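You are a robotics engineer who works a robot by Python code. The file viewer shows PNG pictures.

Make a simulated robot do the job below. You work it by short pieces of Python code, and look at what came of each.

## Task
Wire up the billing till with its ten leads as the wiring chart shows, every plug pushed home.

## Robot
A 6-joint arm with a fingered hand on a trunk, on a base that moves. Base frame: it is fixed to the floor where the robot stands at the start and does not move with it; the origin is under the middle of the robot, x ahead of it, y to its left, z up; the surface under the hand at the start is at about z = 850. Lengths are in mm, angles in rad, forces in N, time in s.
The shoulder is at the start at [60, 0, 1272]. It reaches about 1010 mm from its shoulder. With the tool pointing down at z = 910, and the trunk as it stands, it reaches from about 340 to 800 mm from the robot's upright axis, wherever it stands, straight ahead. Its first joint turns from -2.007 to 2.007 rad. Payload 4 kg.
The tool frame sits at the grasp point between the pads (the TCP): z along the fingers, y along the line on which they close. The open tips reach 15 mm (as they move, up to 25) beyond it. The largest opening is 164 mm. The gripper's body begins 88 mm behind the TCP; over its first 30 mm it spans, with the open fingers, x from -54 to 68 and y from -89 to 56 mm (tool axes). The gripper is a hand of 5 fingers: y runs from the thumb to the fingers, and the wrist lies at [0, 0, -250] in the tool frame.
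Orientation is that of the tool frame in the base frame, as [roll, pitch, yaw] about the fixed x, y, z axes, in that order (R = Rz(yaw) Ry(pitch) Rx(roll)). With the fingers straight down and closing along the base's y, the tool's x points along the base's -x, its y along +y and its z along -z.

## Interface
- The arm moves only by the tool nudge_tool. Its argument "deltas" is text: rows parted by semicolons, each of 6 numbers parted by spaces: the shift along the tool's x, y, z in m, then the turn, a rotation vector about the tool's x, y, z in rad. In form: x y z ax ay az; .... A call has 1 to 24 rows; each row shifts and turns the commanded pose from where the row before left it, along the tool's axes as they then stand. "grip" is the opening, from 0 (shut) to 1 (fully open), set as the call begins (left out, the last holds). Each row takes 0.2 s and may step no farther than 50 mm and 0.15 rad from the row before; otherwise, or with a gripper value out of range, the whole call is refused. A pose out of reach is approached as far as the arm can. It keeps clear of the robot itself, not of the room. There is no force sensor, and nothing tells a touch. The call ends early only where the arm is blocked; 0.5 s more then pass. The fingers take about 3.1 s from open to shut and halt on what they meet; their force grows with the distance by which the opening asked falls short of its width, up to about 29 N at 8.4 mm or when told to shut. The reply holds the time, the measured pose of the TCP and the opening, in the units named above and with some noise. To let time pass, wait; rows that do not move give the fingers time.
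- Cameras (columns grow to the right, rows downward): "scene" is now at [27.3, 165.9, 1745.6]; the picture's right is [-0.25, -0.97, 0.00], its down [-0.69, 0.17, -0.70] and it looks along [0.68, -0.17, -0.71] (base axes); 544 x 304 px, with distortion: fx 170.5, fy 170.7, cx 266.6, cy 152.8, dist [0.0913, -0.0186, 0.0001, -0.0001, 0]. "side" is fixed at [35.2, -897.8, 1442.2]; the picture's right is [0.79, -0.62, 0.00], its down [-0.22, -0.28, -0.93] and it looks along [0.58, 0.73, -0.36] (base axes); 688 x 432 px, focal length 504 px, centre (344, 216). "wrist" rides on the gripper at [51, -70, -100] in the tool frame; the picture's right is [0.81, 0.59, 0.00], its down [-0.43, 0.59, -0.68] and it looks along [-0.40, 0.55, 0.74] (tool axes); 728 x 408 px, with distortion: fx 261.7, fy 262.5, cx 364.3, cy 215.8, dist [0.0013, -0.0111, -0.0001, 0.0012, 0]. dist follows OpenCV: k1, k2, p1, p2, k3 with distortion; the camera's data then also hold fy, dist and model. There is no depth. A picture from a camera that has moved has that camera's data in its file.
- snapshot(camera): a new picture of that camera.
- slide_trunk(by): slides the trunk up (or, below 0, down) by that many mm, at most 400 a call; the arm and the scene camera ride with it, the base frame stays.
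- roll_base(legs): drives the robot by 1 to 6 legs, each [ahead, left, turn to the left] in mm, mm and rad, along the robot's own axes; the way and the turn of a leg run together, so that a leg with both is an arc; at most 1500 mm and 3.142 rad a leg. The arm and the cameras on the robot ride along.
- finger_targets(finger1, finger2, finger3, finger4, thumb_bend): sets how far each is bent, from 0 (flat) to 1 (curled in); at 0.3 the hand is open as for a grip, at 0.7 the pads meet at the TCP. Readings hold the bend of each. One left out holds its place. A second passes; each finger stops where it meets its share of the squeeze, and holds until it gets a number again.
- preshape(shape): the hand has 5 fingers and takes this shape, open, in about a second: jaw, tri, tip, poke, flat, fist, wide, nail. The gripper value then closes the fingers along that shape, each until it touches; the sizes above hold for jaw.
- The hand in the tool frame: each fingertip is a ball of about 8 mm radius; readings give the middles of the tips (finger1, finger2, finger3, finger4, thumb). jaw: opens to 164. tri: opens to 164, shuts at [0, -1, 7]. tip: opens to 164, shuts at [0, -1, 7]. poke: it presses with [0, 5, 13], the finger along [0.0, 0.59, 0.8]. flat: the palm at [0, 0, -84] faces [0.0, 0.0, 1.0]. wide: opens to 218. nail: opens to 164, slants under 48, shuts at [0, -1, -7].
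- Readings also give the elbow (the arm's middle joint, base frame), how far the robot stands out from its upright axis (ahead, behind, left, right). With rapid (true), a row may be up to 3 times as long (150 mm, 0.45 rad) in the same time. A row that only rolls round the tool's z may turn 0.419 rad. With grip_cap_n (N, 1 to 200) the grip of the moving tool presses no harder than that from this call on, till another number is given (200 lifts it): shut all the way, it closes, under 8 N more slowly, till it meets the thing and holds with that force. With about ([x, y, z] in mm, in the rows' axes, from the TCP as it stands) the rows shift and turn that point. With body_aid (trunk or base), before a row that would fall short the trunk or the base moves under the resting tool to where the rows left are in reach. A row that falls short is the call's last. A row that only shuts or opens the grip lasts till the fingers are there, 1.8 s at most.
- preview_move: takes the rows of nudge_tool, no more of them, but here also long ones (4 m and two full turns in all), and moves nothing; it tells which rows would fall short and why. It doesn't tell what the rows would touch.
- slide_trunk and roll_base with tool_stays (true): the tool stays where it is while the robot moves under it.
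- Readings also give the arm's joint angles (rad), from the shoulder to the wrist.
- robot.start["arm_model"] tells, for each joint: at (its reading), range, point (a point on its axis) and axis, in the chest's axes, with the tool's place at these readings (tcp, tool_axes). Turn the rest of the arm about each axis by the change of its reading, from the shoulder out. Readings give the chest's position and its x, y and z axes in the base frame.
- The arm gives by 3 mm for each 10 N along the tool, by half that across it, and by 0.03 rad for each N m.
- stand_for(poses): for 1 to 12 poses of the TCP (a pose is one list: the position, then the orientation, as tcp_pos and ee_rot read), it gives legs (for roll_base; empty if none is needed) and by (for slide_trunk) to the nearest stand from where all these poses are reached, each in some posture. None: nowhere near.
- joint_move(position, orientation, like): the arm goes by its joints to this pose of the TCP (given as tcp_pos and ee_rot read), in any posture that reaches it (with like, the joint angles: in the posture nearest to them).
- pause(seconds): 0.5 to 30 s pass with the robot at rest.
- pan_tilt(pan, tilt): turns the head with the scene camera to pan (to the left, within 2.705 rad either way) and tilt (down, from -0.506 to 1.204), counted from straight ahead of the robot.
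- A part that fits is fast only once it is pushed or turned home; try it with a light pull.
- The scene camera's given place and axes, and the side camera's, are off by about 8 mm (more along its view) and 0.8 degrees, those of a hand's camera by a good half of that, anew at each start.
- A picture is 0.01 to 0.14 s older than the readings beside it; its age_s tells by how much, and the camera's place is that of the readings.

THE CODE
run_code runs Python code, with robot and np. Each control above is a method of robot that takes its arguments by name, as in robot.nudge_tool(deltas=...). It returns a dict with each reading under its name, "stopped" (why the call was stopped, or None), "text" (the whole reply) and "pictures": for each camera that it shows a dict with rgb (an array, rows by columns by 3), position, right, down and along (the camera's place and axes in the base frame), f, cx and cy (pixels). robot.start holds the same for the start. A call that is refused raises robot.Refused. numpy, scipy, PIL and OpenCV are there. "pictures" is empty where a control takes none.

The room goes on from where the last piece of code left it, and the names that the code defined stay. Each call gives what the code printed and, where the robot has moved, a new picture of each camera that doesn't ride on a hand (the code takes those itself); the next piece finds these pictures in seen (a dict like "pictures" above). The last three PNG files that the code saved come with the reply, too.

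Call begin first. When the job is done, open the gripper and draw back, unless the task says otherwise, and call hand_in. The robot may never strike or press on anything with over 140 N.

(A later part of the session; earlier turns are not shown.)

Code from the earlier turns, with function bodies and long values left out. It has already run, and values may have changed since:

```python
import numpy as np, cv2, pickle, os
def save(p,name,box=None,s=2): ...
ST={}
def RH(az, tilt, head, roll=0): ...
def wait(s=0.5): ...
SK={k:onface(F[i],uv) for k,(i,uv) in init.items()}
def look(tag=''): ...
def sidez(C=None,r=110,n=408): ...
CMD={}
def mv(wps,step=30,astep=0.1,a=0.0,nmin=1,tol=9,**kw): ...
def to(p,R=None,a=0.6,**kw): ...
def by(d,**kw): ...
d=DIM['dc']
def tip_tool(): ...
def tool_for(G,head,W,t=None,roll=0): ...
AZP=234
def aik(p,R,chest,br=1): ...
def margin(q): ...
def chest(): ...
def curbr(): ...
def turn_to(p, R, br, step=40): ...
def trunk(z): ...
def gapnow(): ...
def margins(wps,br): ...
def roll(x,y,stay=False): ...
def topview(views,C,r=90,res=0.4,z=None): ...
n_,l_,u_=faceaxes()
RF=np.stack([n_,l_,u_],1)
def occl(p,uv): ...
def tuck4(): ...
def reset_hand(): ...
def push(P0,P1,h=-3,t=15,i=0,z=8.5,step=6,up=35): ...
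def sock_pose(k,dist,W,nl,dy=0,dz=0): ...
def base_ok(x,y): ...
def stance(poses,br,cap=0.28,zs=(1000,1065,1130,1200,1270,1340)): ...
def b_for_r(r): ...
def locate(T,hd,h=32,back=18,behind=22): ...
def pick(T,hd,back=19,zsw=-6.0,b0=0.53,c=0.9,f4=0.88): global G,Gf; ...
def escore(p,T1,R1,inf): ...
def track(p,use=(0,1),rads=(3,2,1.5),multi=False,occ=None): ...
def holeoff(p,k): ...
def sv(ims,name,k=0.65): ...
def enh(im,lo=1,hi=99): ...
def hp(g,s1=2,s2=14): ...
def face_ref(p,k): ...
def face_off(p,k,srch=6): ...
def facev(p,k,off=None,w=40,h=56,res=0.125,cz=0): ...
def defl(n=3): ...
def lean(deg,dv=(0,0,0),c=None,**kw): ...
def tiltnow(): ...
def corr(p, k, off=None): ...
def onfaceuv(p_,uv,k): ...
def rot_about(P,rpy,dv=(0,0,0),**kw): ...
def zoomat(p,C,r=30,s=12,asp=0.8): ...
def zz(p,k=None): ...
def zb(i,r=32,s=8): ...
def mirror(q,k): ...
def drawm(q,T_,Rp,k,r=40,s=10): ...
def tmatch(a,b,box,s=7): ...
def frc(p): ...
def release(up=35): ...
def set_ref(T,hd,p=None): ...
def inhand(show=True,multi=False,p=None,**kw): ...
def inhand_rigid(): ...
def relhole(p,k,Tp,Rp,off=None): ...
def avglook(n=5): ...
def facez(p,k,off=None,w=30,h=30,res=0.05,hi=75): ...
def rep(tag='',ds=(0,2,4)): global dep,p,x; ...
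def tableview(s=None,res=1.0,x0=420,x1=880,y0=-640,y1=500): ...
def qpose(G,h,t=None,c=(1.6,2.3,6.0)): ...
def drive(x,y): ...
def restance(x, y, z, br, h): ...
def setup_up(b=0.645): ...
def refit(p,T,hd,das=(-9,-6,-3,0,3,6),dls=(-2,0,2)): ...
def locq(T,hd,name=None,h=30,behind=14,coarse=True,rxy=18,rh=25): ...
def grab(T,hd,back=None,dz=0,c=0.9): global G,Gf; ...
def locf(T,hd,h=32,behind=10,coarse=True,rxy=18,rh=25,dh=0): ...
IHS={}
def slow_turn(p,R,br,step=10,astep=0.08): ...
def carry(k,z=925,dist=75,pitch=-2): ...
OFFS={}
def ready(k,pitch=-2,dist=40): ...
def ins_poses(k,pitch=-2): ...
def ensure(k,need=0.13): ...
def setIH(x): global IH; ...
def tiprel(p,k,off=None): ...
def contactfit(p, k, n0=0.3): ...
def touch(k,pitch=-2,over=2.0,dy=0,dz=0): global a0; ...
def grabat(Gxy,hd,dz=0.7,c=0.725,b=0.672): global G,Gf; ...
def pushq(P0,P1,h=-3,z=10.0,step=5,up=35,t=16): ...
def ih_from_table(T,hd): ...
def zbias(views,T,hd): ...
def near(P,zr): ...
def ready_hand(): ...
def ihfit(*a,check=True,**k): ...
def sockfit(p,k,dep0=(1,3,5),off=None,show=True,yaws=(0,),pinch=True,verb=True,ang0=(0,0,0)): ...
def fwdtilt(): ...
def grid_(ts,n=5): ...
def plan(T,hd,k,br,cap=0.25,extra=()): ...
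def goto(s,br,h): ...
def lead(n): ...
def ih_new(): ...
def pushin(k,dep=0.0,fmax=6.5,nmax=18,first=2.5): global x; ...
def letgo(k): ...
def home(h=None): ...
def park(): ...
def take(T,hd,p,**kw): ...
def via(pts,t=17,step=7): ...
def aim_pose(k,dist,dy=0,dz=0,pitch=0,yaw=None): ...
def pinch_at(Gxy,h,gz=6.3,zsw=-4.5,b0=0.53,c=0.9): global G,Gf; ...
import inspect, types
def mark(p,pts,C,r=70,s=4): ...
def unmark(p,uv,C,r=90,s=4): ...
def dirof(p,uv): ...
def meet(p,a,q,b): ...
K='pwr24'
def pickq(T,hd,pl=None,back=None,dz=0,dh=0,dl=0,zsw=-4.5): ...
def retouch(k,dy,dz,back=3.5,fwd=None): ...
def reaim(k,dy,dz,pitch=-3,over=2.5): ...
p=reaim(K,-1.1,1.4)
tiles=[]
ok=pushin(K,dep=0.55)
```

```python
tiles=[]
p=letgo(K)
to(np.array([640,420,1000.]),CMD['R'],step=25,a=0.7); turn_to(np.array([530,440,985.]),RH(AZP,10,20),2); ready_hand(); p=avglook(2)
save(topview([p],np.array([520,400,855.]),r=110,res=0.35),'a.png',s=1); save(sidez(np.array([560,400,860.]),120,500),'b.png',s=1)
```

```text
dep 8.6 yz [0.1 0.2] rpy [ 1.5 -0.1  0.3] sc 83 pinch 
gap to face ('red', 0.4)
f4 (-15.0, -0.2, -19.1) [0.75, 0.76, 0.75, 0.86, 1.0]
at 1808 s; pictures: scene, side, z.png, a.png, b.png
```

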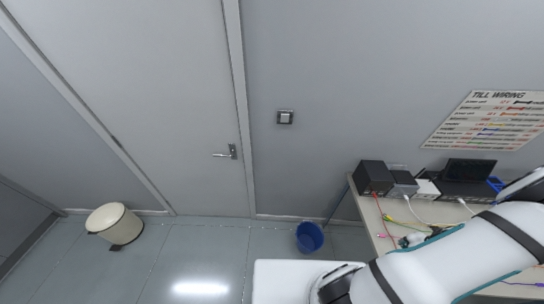

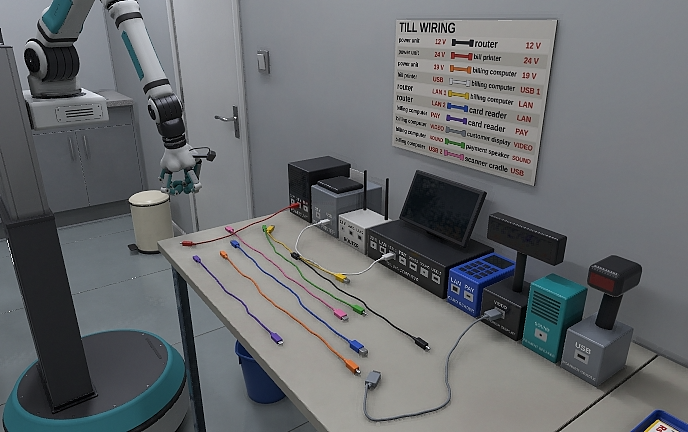

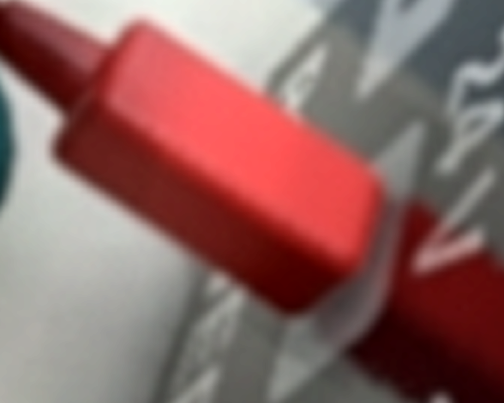

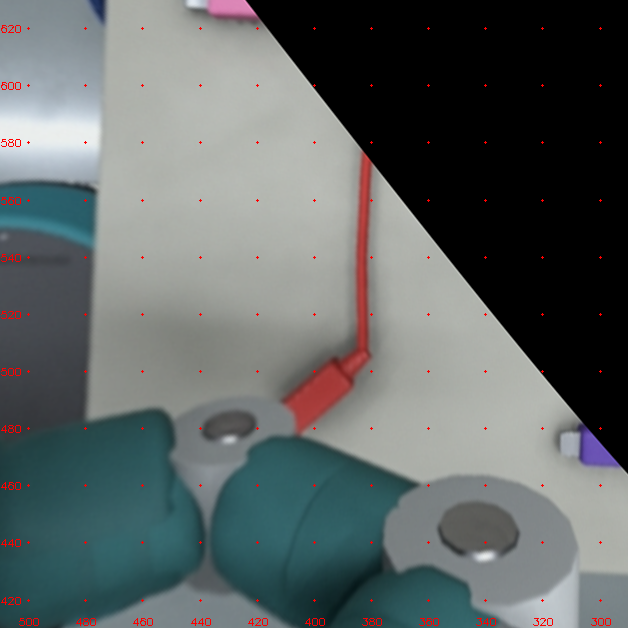

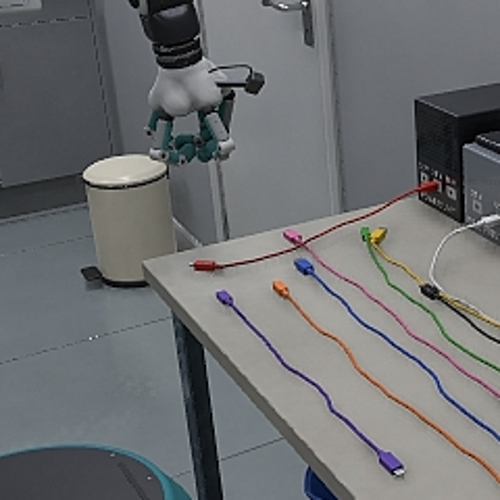

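```python
tiles=[]; K='prn24'; T=np.array([481,409,856.]); hd=-230
s=plan(T,hd,K,1,extra=[tool_for([560,340,930],-130,7),tool_for([650,280,930],-60,7)])
to(np.array([600,500,1060.]),CMD['R'],step=30,a=0.7)
goto(s,1,-100)
T,hd,p=locf(T,hd,h=45,dh=0); print(ST['joint angles'])
save(np.hstack(tiles+[cv2.resize(p['rgb'],None,fx=tiles[0].shape[0]/408,fy=tiles[0].shape[0]/408)]),'c.png',s=1)
```

```text
stance (0.26, -20, 400, 1200)
chest [ 259.4  850.9 1201.5] []
base [-12.0, 416.1, 0.011]
[416.8, 423.7, 1061.4] [-0.157, 0.065, 0.0, 2.257, -0.291, 0.923, -0.426]
sil 0.79 [482.  408.5 856.4] -227
fit [482.  408.6 856.4] 131.3 109 0.21
[0.194, 0.675, 0.0, 1.869, 0.244, 0.831, 1.127]
at 1833 s; pictures: scene, side, c.png
```

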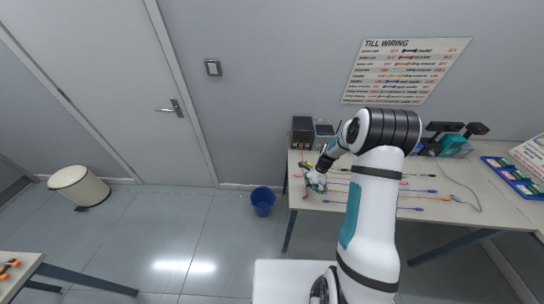

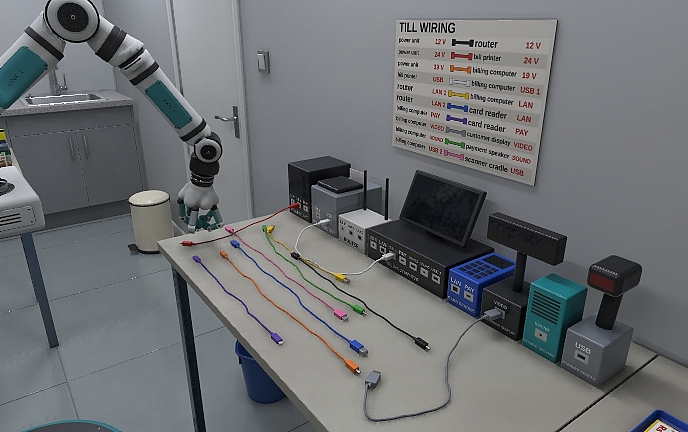

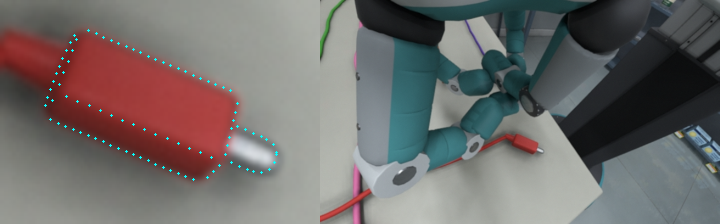

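```python
tiles=[]
ok=take(T,hd,p,back=d['L']+6.5,dz=0.4,zsw=-7); print(ok)
if ok:
    via([(515,375,885,-215),(535,345,900,-170),(570,305,910,-120),(630,270,915,-70),(700,262,920,-25)],step=8); ihfit()
save(grid_(tiles),'c.png',s=1); save(sidez(np.array([700,320,880.]),170,600),'b.png',s=1)
```

```text
ez -0.0 start [[-4.8, -25.5, 2.9], [-5.1, 25.0, 2.2]] shut [[-0.6, -10.5, 0.5], [0.9, 8.6, 0.8]] r,z (10.7, -4.4) (9.4, -4.3) gap 19.2 ez 1.2
ih [34.8  0.2 -3. ] [ 3.9  7.8 -3.6] n 109 0.22 sc 68 tip [-18.4 -29.7  17.5] gap 18.2
True
Traceback (most recent call last):
  File "code224", line 4, in <module>
    via([(515,375,885,-215),(535,345,900,-170),(570,305,910,-120),(630,270,915,-70),(700,262,920,-25)],step=8); ihfit()
    ~~~^^^^^^^^^^^^^^^^^^^^^^^^^^^^^^^^^^^^^^^^^^^^^^^^^^^^^^^^^^^^^^^^^^^^^^^^^^^^^^^^^^^^^^^^^^^^^^^^^^^^^^^
  File "code175", line 3, in via
    tt=tip_tool(); c=(tt[0]+tt[2])/2; wps=[qpose(P[:3],P[3],t,c) for P in pts]; m=margins(wps,curbr()); assert min(m)>0.02,m
                                                                                                               ^^^^^^^^^^^
AssertionError: [0.52, 0.43, 0.54, 0.48, -1.1]
at 1840 s; pictures: scene, side
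```

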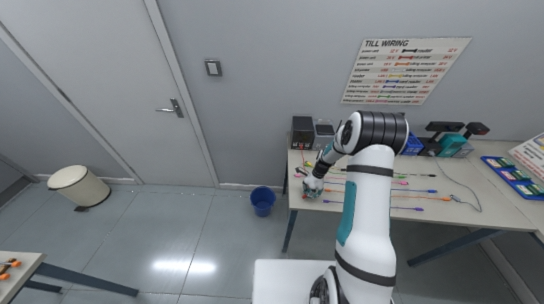

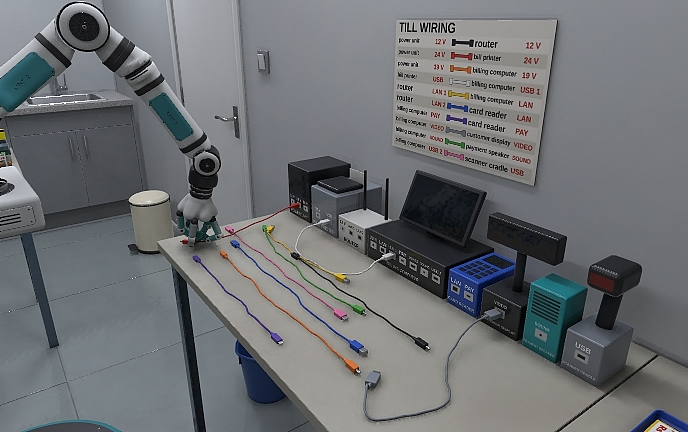

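```python
tt=tip_tool(); c=(tt[0]+tt[2])/2
for P in [(630,270,915,-70),(660,265,915,-50),(700,262,920,-25),(740,262,920,-10),(760,266,920,-3),(800,266,900,-3)]:
    for t in (17,25):
        q=aik(*qpose(P[:3],P[3],t,c),chest(),1); print(P,t,None if q is None else q.round(2),round(margin(q),2))
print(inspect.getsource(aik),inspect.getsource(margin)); print([ (j['range']) for j in robot.start['arm_model']['joints']] if 'joints' in robot.start['arm_model'] else robot.start['arm_model'])
```

```text
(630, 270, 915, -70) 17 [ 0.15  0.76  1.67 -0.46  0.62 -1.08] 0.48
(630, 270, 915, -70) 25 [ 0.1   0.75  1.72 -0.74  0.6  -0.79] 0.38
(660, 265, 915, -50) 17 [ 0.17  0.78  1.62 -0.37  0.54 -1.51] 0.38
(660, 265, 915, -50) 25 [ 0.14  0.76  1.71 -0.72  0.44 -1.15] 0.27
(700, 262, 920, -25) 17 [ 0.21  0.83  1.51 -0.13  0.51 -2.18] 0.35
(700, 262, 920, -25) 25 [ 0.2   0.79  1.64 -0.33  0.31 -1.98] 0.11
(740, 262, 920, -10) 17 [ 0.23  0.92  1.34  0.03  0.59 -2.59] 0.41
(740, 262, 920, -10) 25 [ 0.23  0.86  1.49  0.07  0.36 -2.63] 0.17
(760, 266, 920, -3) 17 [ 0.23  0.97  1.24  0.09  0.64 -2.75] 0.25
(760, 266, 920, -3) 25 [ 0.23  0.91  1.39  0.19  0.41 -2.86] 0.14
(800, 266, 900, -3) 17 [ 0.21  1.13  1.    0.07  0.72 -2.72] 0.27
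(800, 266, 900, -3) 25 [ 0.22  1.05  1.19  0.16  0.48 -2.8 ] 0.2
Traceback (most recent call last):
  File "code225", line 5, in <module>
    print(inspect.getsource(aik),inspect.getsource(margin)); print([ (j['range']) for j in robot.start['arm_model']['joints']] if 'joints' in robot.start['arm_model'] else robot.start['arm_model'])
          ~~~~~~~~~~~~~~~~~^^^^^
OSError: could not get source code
at 1840 s; pictures: none, as the robot has not moved
```

```python
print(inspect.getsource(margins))
pts_=[(515,375,885,-215),(535,345,900,-170),(570,305,910,-120),(630,270,915,-70),(700,262,920,-22)]
print(margins([qpose(P[:3],P[3],17,c) for P in pts_],1))
via(pts_,step=8); ihfit()
save(grid_(tiles),'c.png',s=1); save(sidez(np.array([700,320,880.]),170,600),'b.png',s=1)
```

```text
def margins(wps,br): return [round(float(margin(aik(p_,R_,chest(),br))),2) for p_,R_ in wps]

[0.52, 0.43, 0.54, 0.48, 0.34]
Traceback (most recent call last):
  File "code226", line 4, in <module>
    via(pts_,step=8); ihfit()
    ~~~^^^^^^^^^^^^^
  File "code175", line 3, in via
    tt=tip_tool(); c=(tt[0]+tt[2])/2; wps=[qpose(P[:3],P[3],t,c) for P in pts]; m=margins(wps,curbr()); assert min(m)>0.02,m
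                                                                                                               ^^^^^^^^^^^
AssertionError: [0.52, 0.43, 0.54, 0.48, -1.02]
at 1840 s; pictures: none, as the robot has not moved
```

```python
def via(pts,t=17,step=7,br=None):
    tt=tip_tool(); c=(tt[0]+tt[2])/2; wps=[qpose(P[:3],P[3],t,c) for P in pts]; m=margins(wps,br or curbr()); assert min(m)>0.02,m
    mv(wps,step=step,astep=0.08,a=0.7); print('via ok, gap',round(gapnow(),1))
via(pts_,step=8,br=1); ihfit()
save(grid_(tiles),'c.png',s=1); save(sidez(np.array([700,320,880.]),170,600),'b.png',s=1)
```

```text
via ok, gap 17.9
ih [35.4  1.2 -3.7] [ 2.6  8.8 -5.6] n 119 0.24 sc 77 tip [-17.9 -30.   19. ] gap 17.9
at 1851 s; pictures: scene, side, c.png, b.png
```

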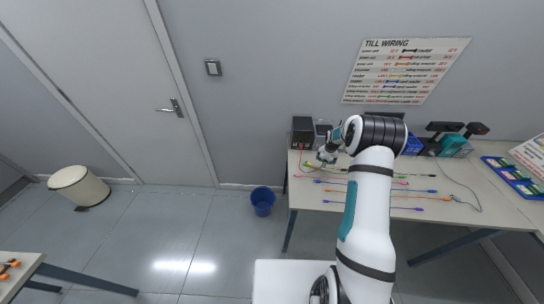

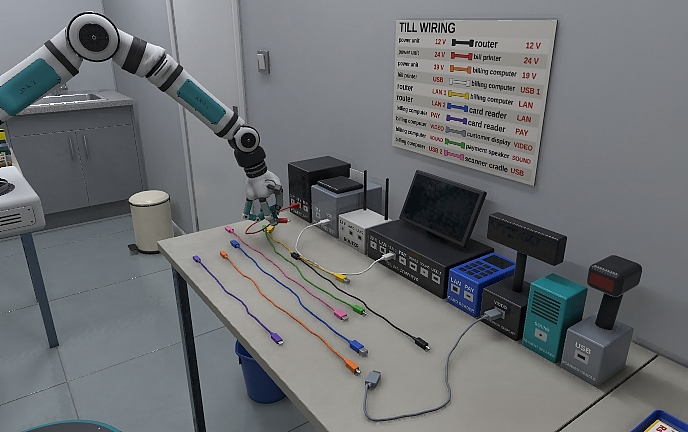

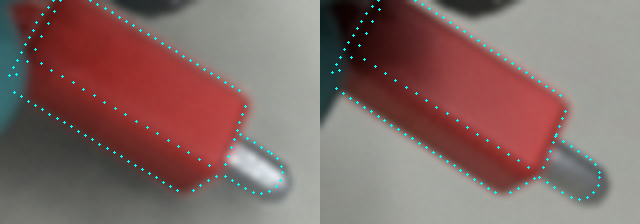

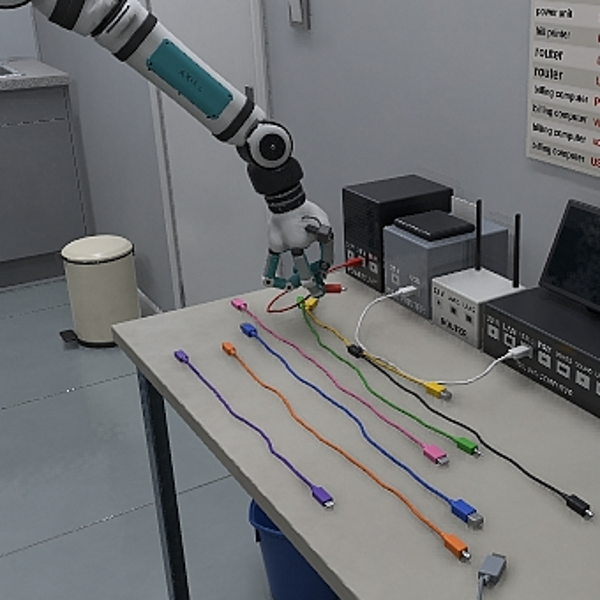

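```python
tiles=[]
ensure(K); carry(K,z=920,dist=65); p=ready(K); p=touch(K,dy=-0.7,dz=0.9); x=sockfit(p,K,dep0=(0.5,2,3.5)); print()
save(grid_([cv2.resize(t,(320,224)) for t in tiles]),'c.png',s=1)
```

```text
margins [-0.01, 0.04, 0.12, 0.12] -> (0.23, -12.0, 75, 1200.9)
base [-15.0, 80.7, 0.003] tcp [702.8, 264.3, 917.4] q [-0.346, 0.881, 0.0, 1.408, -0.328, 0.656, -1.545] []
[0.23, 0.27, 0.25, 0.25]
carried, gap 17.9 q [-0.326, 0.895, 0.0, 1.429, -0.447, 0.415, -1.876]
ih [35.6  1.  -3.7] [ 2.9  9.1 -5.1] n 123 0.23 sc 85 tip [-18.1 -29.9  19.3] gap 17.9
margins [0.27, 0.26, 0.26] fwd tilt 27.0
ih [35.5  0.8 -3.6] [ 3.3  8.4 -4.7] n 123 0.21 sc 86 tip [-18.3 -30.   18.7] gap 17.9
hole [-0.    1.02 -0.77] 0.98
ih [35.5  0.8 -3.5] [ 3.3  8.5 -4.7] n 125 0.23 sc 84 tip [-18.3 -30.   18.7] gap 17.9
ih [35.5  0.7 -3.5] [ 3.2  8.4 -4.6] n 121 0.24 sc 79 tip [-18.3 -30.1  18.6] gap 17.9
 at13 [-13.2  -0.4  -0.8] (array([0.  , 1.  , 0.25]), 0.89)
ih [35.4  0.7 -3.3] [ 3.3  8.8 -4.6] n 117 0.22 sc 79 tip [-18.2 -30.   18.7] gap 17.9
 at5 [-4.7  0.3 -0.3] (array([ 0.  ,  1.25, -0.75]), 0.9)
ih [35.4  0.7 -3.2] [ 3.1  8.9 -4.7] n 119 0.25 sc 77 tip [-18.1 -30.   18.6] gap 17.9
 at5 [-4.3 -0.7  0.6] (array([ 0.  ,  0.75, -0.75]), 0.89)
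  face off [ 0.75 -0.75] 0.89
ih [35.5  0.7 -3.3] [ 3.2  8.8 -4.5] n 116 0.21 sc 77 tip [-18.3 -30.   18.7] gap 17.9
 touch [ 0.5 -0.   1.2] on face [ 0.3 -0.3  1.6] defl [-1.2  0.6 -0.5] fingers [ 0.1  0.1 -0.1  0.1]
  face off [ 1.   -0.75] 0.9
  dep 0.7 yz [0.4 0.4] rpy [-0.3 -1.   0.5] sc 73 pinch [-35.6  -1.    3.2]
at 1868 s; pictures: scene, side, b.png, c.png
```

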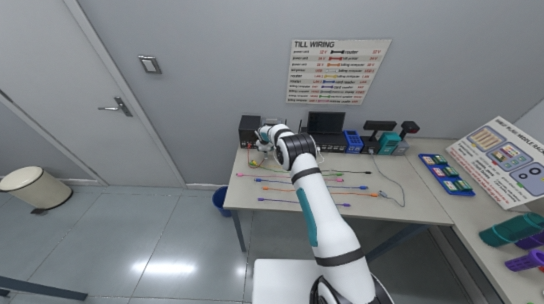

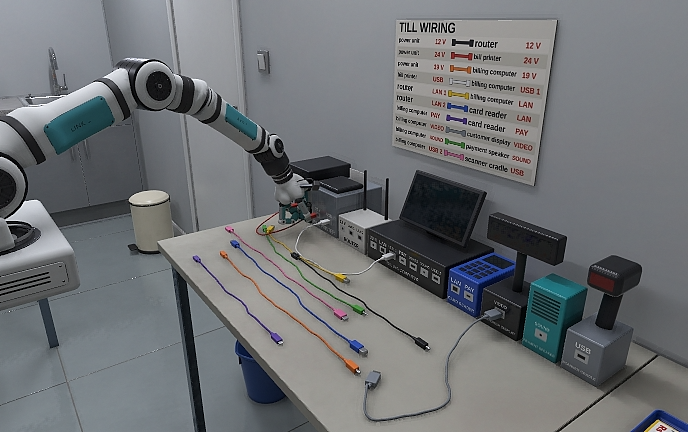

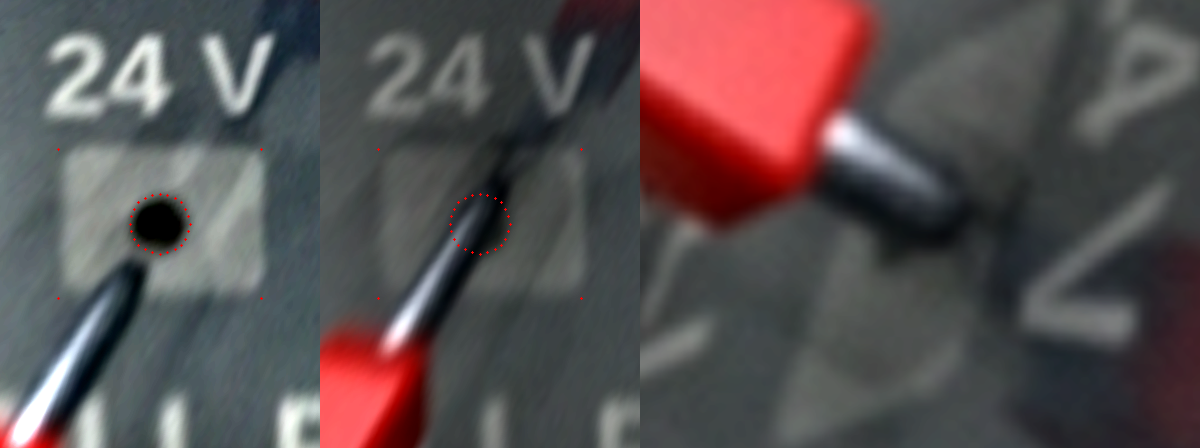

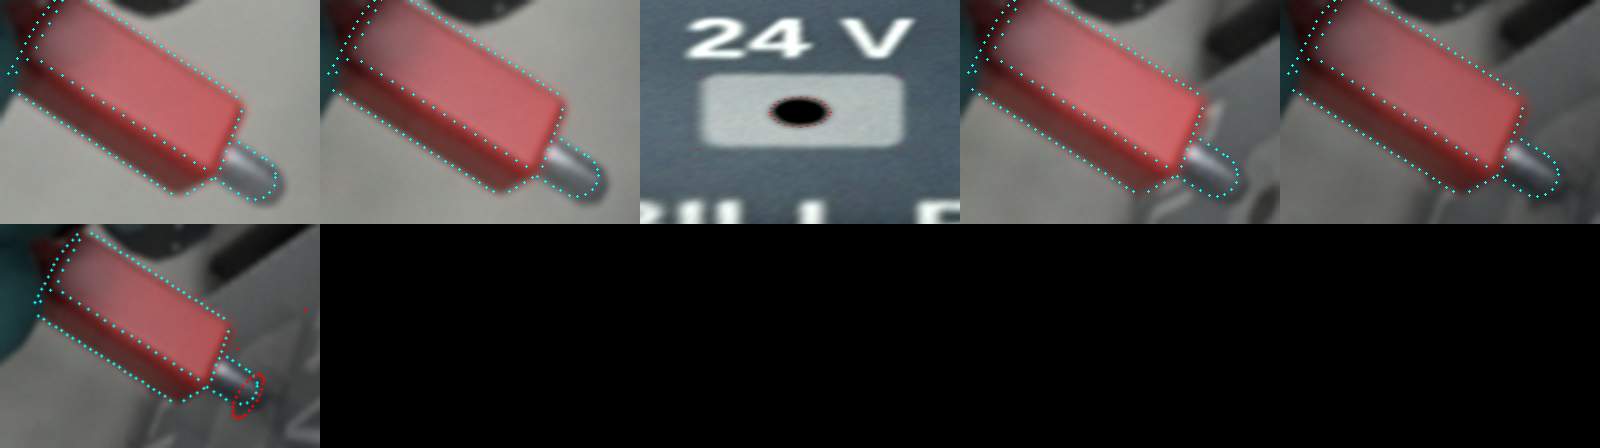

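```python
tiles=[]
p=retouch(K,2.0,-4.0,back=4,fwd=4.5); x=sockfit(p,K,dep0=(0.5,2,3.5)); print(); save(tiles[-1],'c.png',s=2)
```

```text
ih [35.4  0.6 -3.2] [ 3.2  8.7 -4.5] n 116 0.23 sc 76 tip [-18.2 -30.   18.6] gap 17.9
 off [-2.7  2.8 -2.9]
  face off [ 2.25 -1.5 ] 0.9
ih [34.7  0.4 -3.4] [ 1.8  8.4 -4.1] n 119 0.22 sc 80 tip [-17.9 -29.5  18.2] gap 18.4
 touch [ 1.6  2.1 -3.3] on face [ 0.3  0.5 -0.6] defl [-0.5  2.  -0.6] fingers [-0.6  0.  -0.4  0.1]
  face off [ 3.  -1.5] 0.89
  dep 0.8 yz [ 0.1 -0.1] rpy [-1.3 -6.3 -2.1] sc 72 pinch [-34.6  -0.9   3.5]
at 1870 s; pictures: scene, side, b.png, c.png
```

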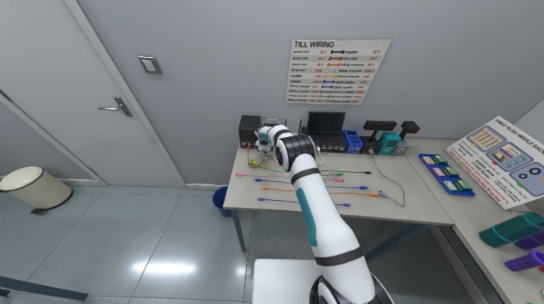

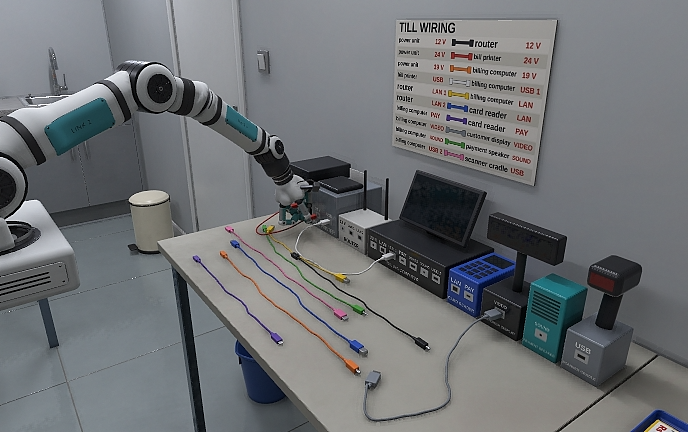

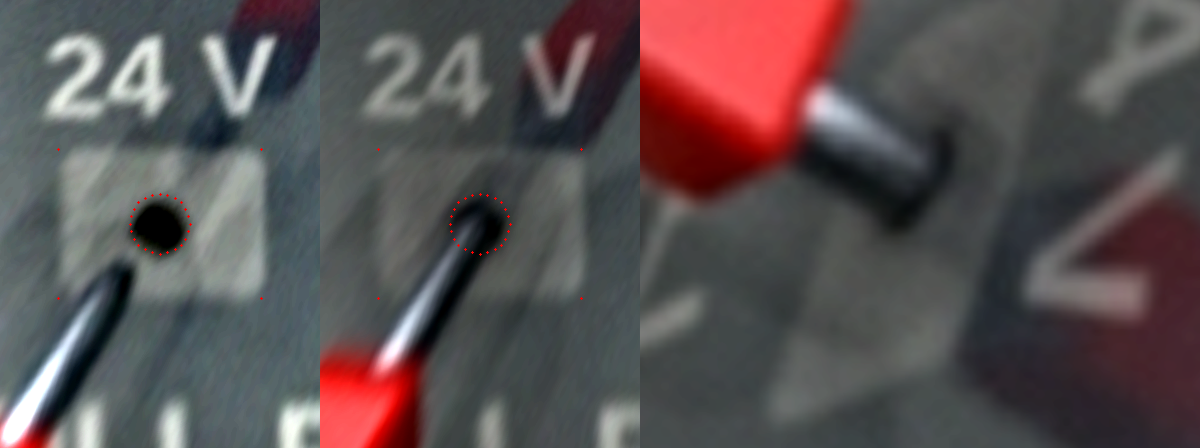

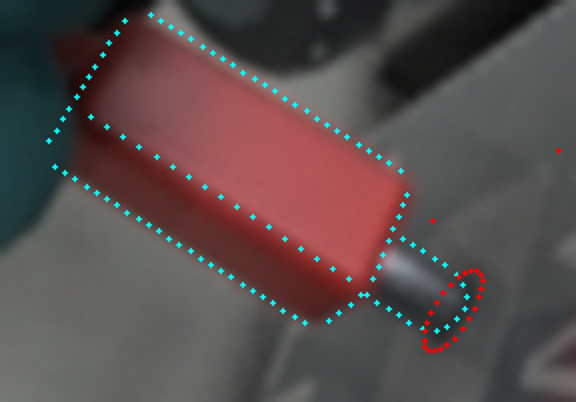

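```python
tiles=[]
ok=pushin(K,dep=0.8,first=2.0); print(ok,fwdtilt()); save(grid_([cv2.resize(t,None,fx=1.2,fy=1.2) for t in tiles[-8:]],4),'c.png',s=1)
if ok: p=letgo(K)
```

```text
d1.1 f0.7 r-1 p-8 y-2 s69 g18 | d1.9 f1.9 r-3 p-7 y-1 s78 g19 | d2.4 f1.8 r-4 p-6 y0 s81 g20 | d3.3 f1.9 r-6 p-3 y2 s70 g19 | d3.8 f3.0 r-5 p-1 y0 s70 g18 | d4.4 f2.9 r-4 p1 y0 s66 g18 | d4.6 f4.4 r-4 p1 y0 s66 g18 | d7.8 f3.2 r-5 p-1 y-1 s66 g18 | d8.8 f4.2 r-5 p0 y1 s64 g18 | d9.0 f5.0 r-5 p0 y0 s61 g19 | d9.0 f5.8 r-5 p-1 y0 s64 g19
True 26.428164000991035
  dep 9.1 yz [0.1 0. ] rpy [-3.9 -0.8 -0.6] sc 78 pinch 
gap to face ('red', -0.1)
at 1885 s; pictures: scene, side, c.png, z.png
```

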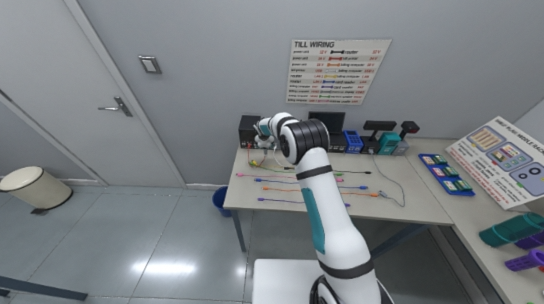

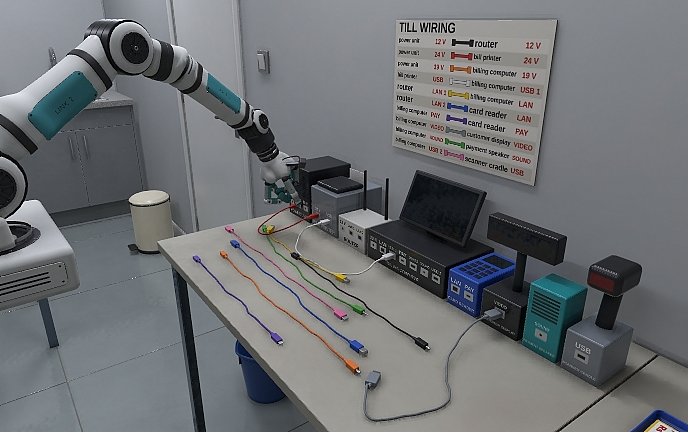

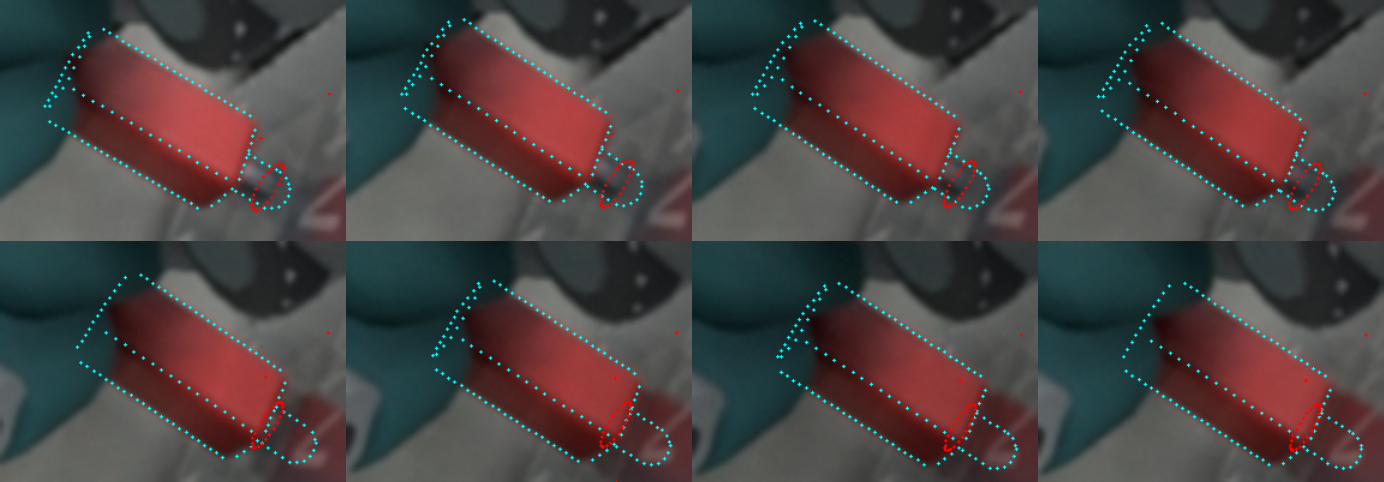

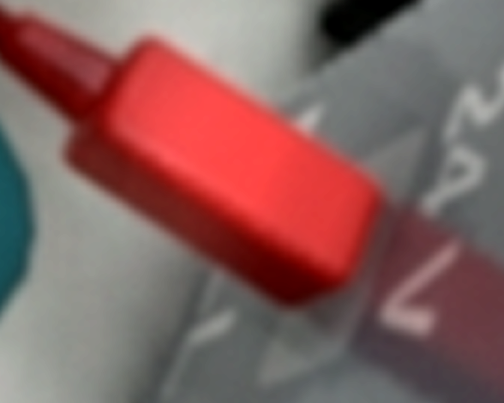

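```python
tiles=[]; park(); lead('black'); K='pwr12'; T=np.array([668,-347,856.]); hd=-92
s=plan(T,hd,None,1,extra=[tool_for([680,-120,1200],-70,7),tool_for([690,110,1375],-40,7,t=20)])
goto(s,1,-60)
T,hd,p=locf(T,hd,h=45,dh=0); print(ST['joint angles'])
save(np.hstack(tiles+[cv2.resize(p['rgb'],None,fx=tiles[0].shape[0]/408,fy=tiles[0].shape[0]/408)]),'c.png',s=1)
```

```text
f4 (-14.3, 0.0, -19.4) [0.75, 0.76, 0.75, 0.86, 1.0]
stance (0.26, 20, 50, 1340)
chest [ -14.4   79.4 1338.2] []
base [15.0, 52.7, -0.003]
[558.7, 51.8, 1060.8] [-0.12, 0.515, 0.0, 2.07, -0.475, 0.511, -0.93]
sil 0.83 [ 664.2 -356.   856.4] -89
fit [ 663.5 -358.1  856.3] -92.2 115 0.25
[0.452, 1.278, 0.0, 1.089, -0.403, 0.695, -1.063]
at 1910 s; pictures: scene, side, c.png
```

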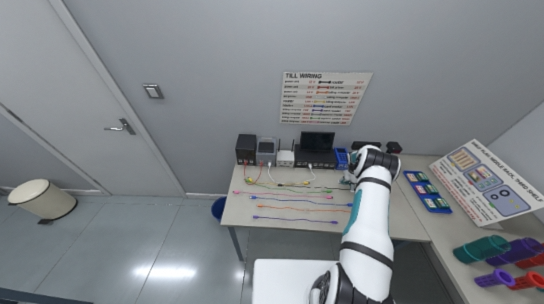

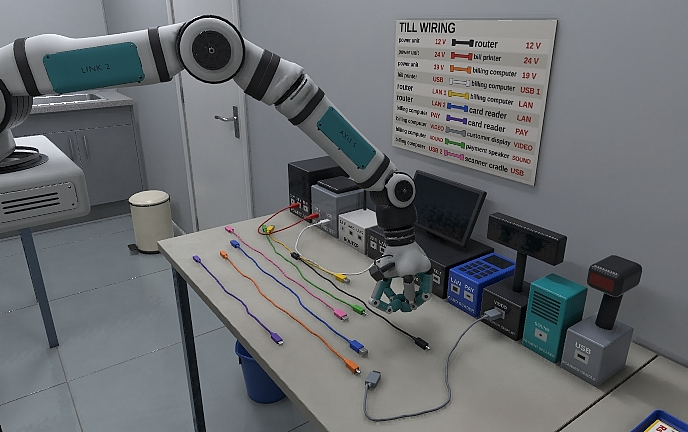

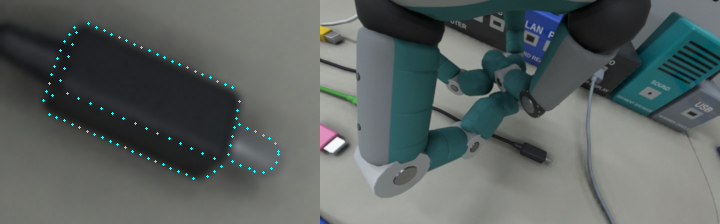

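```python
tiles=[]
ok=take(T,hd,p,back=d['L']+6.5,dz=0.4,zsw=-7); print(ok)
if ok:
    via([(666,-305,930,-90),(670,-225,1070,-85),(678,-115,1195,-70)],step=9,br=1); ihfit()
    t1=sidez(np.array([690,0,1050.]),300,500)
    via([(685,10,1280,-55),(688,110,1375,-40)],t=20,step=9,br=1); ihfit()
    save(np.hstack([t1,sidez(np.array([690,60,1100.]),300,500)]),'b.png',s=1)
save(grid_(tiles),'c.png',s=1)
```

```text
ez 0.2 start [[-6.9, -25.5, 2.2], [-6.2, 25.2, 0.1]] shut [[0.2, -10.8, 0.7], [-2.2, 7.1, 0.8]] r,z (10.2, -4.7) (8.8, -5.5) gap 18.1 ez 0.6
ih [35.7  0.8 -3.4] [3.5 5.7 2.8] n 102 0.18 sc 48 tip [-23.1 -28.2  15. ] gap 17.9
True
via ok, gap 18.2
ih [34.5  1.5 -3. ] [ 2.3 -7.3 -3.4] n 119 0.28 sc 49 tip [-21.1 -32.6   4.9] gap 18.2
via ok, gap 18.2
ih [35.2  1.1 -2.9] [-1.5 -3.   4.2] n 107 0.23 sc 58 tip [-25.2 -29.1   8.1] gap 18.2
at 1937 s; pictures: scene, side, b.png, c.png
```

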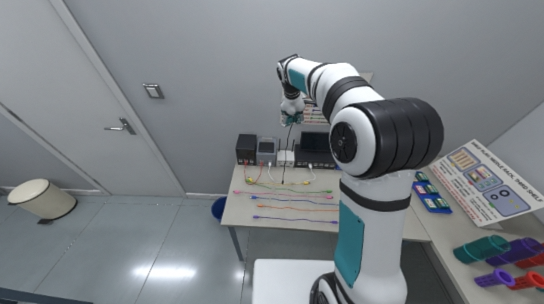

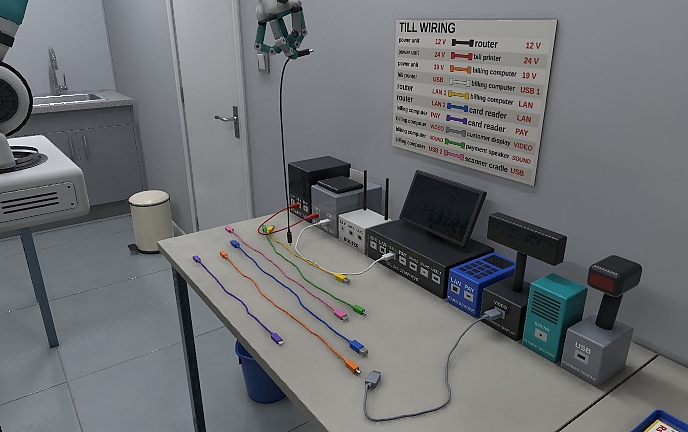

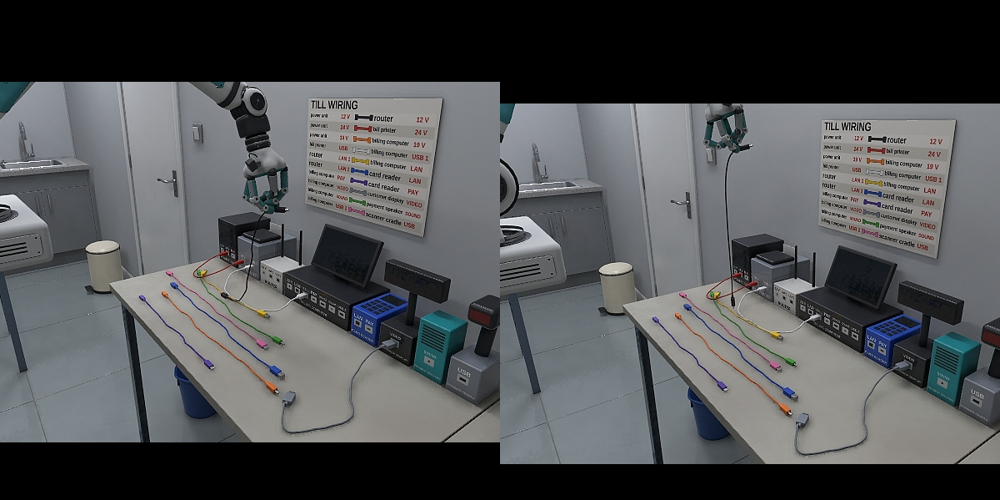

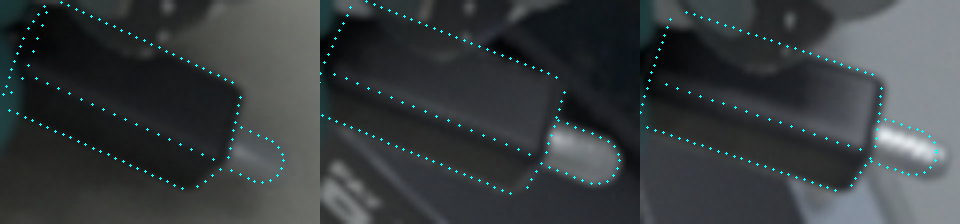

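```python
tiles=[]
tt=tip_tool(); c=(tt[0]+tt[2])/2
pts_=[(560,330,1370,-35),(515,412,1345,-30),(520,408,1325,-30),(555,372,1295,-30),(620,345,1230,-25),(675,385,1155,-15),(720,432,1080,-10),(745,432,1005,-5),(752,422,950,-3)]
s=stance([qpose(P[:3],P[3],18,c) for P in pts_]+ins_poses(K),1,cap=0.22); print(s)
if np.hypot(s[1]-15,s[2]-52)>10: roll(s[1],s[2],stay=True)
if abs(s[3]-chest()[2])>8: trunk(s[3])
via(pts_[:2],t=18,step=10,br=1); wait(1.0); via(pts_[2:],t=18,step=8,br=1); ihfit()
save(grid_(tiles),'c.png',s=1); save(sidez(np.array([620,400,880.]),200,600),'b.png',s=1)
```

```text
(0.21, 100, 125, 1339.6)
base [96.3, 120.5, -0.0] tcp [689.7, 107.5, 1372.5] q [-0.079, 0.073, 0.0, 1.792, -0.276, 1.037, -1.625] []
via ok, gap 18.2
via ok, gap 18.7
ih [35.3  1.  -3.2] [-3.6 -5.6 -3.5] n 96 0.31 sc 38 tip [-20.6 -33.3   6.6] gap 18.7
at 1966 s; pictures: scene, side, c.png, b.png
```

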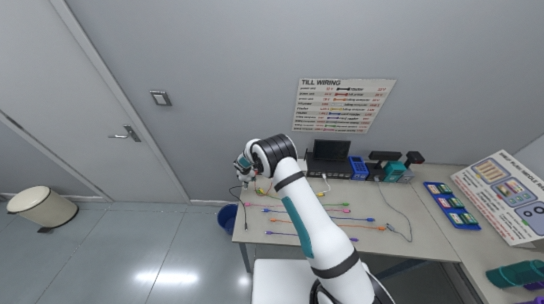

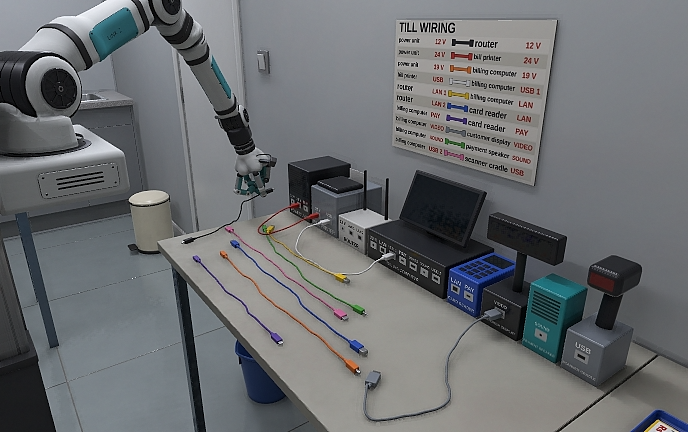

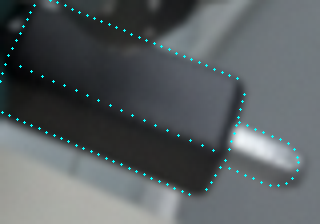

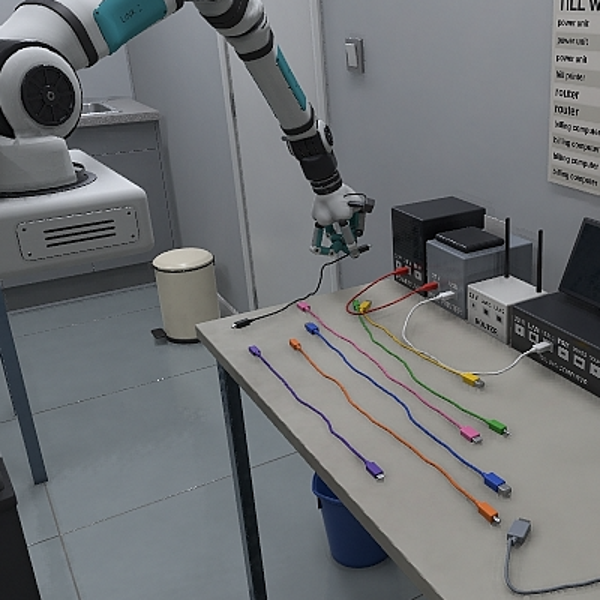

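```python
tiles=[]
ensure(K); carry(K,z=925,dist=65); p=ready(K); p=touch(K,dy=0,dz=0,over=1.5); x=sockfit(p,K,dep0=(0.5,2,3.5)); print()
save(grid_([cv2.resize(enh(t),(320,224)) for t in tiles]),'c.png',s=1)
```

```text
margins [0.22, 0.29, 0.23, 0.12] -> (0.28, 96.3, 120.5, 1200)
chest [ 103.   125.6 1201.1] []
[0.43, 0.46, 0.33, 0.26]
carried, gap 18.7 q [-0.48, 0.82, 0.0, 1.499, -0.072, 0.595, -1.993]
ih [35.6  0.1 -3.2] [-8.9  0.4  1.2] n 84 0.16 sc 49 tip [-21.9 -31.1  11.1] gap 18.7
margins [0.22, 0.35, 0.18] fwd tilt 18.4
ih [35.   0.2 -3.2] [-7.9 -7.  -3.6] n 116 0.21 sc 74 tip [-19.7 -33.9   5.4] gap 18.7
hole [-0.    3.54 -0.93] 0.98
ih [34.9  0.3 -3.3] [ -8.4 -10.3  -5.8] n 101 0.19 sc 59 tip [-18.6 -35.1   3. ] gap 18.7
ih [34.9  0.4 -3.4] [ -8.5 -10.6  -5.8] n 101 0.18 sc 62 tip [-18.6 -35.1   2.9] gap 18.7
 at13 [-11.1   1.9  -2. ] (array([ 0.  ,  1.75, -0.25]), 0.88)
ih [34.9  0.3 -3.3] [ -8.6 -10.   -5.4] n 100 0.17 sc 62 tip [-18.8 -35.    3.2] gap 18.7
 at5 [-5.5  0.3  0.5] (array([0.  , 0.5 , 0.25]), 0.84)
  face off [0.5  0.25] 0.84
ih [34.5  0.1 -3.1] [-10.2 -12.   -5.8] n 101 0.16 sc 62 tip [-18.2 -35.1   1.5] gap 15.4
 touch [ 0.  -1.9  1.8] on face [ 0.3 -0.8  0.8] defl [-0.9 -1.   0.5] fingers [-0.  -0.6 -0.3 -0.1]
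  face off [ 3.25 -1.25] 0.7
  dep 0.0 yz [-0.1 -0.1] rpy [-3.  -3.2  0.3] sc 56 pinch [-34.6  -0.3   3.1]
at 1978 s; pictures: scene, side, b.png, c.png
```

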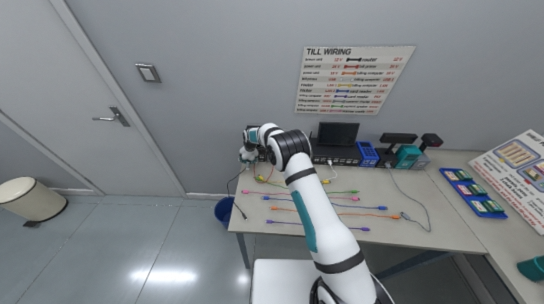

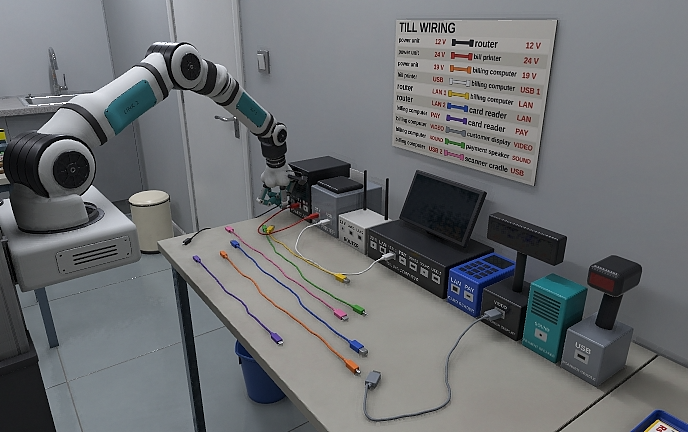

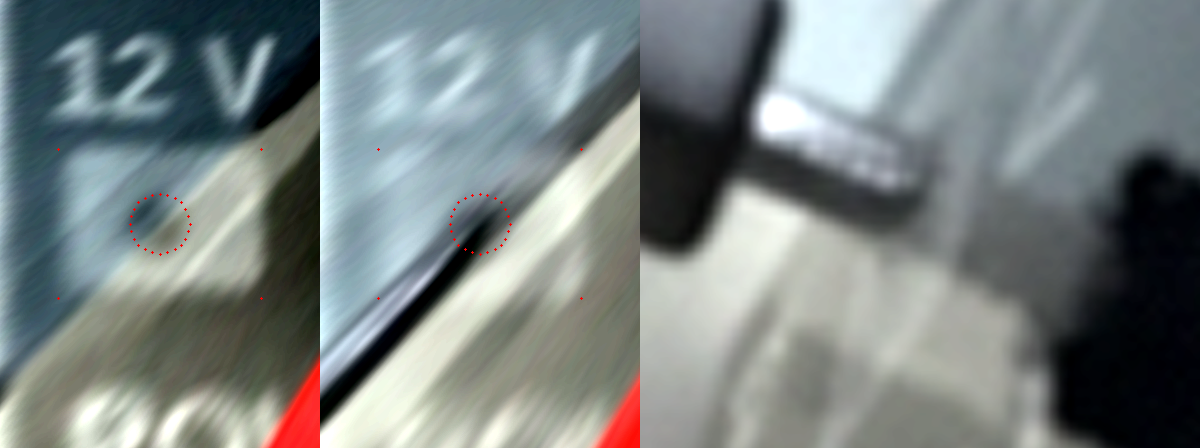

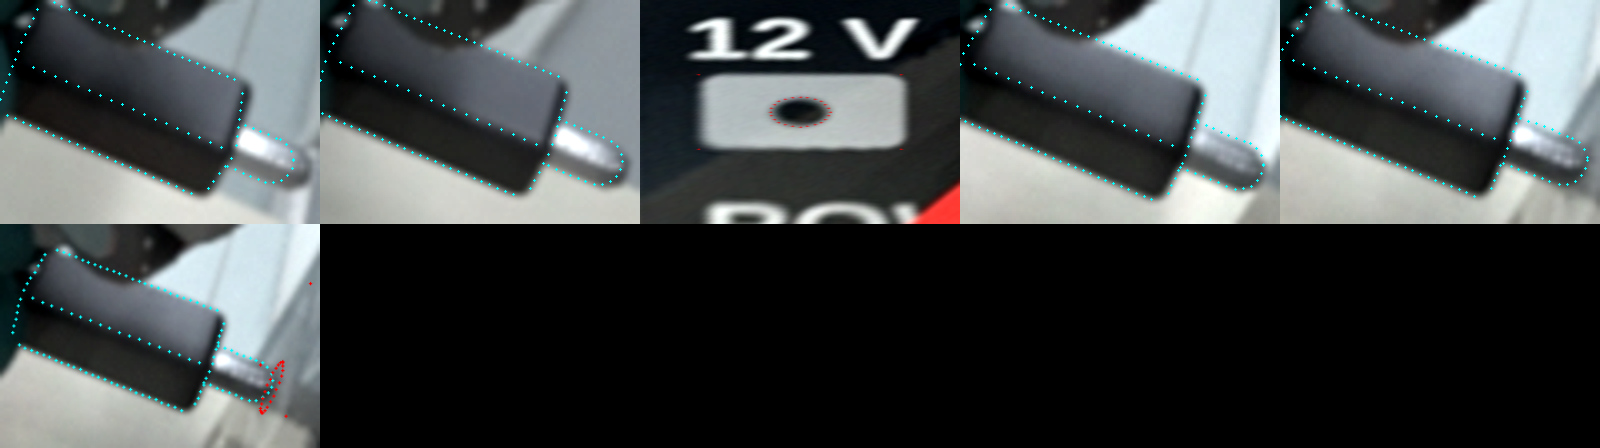

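```python
tiles=[]; print(fwdtilt(), (SK[K]-p['position'])@n_)
by(1.5*n_,step=1,a=0); p=look(); x=sockfit(p,K,dep0=(0.5,2,3.5),ang0=(0,-0.05,0)); print(defl(1)[0],gapnow())
lean(5,step=1,tol=16); p=look(); x=sockfit(p,K,dep0=(0.5,2,3.5),ang0=(0,-0.05,0)); print(defl(1)[0],gapnow(),fwdtilt())
save(np.hstack([facev(p,K),cv2.resize(zoomat(p,SK[K],30,8),(560,448))]),'b.png',s=1)
save(grid_([cv2.resize(enh(t),None,fx=1.5,fy=1.5) for t in tiles[-8:]],4),'c.png',s=1)
```

```text
9.29937545480457 22.707945607800106
  dep 0.6 yz [0. 0.] rpy [-3.9 -4.3 -0.6] sc 57 pinch [-34.1  -0.5   3.3] [-1.1 -1.4 -1. ] 15.41460346554526
  dep 1.5 yz [-0.1 -0.1] rpy [-5.7 -5.4 -2.5] sc 62 pinch [-34.3  -0.8   3.8] [-0.2  0.  -0.7] 15.96934563468397 14.228994158472204
  face off [ 2. -1.] 0.77
at 1979 s; pictures: scene, side, b.png, c.png
```

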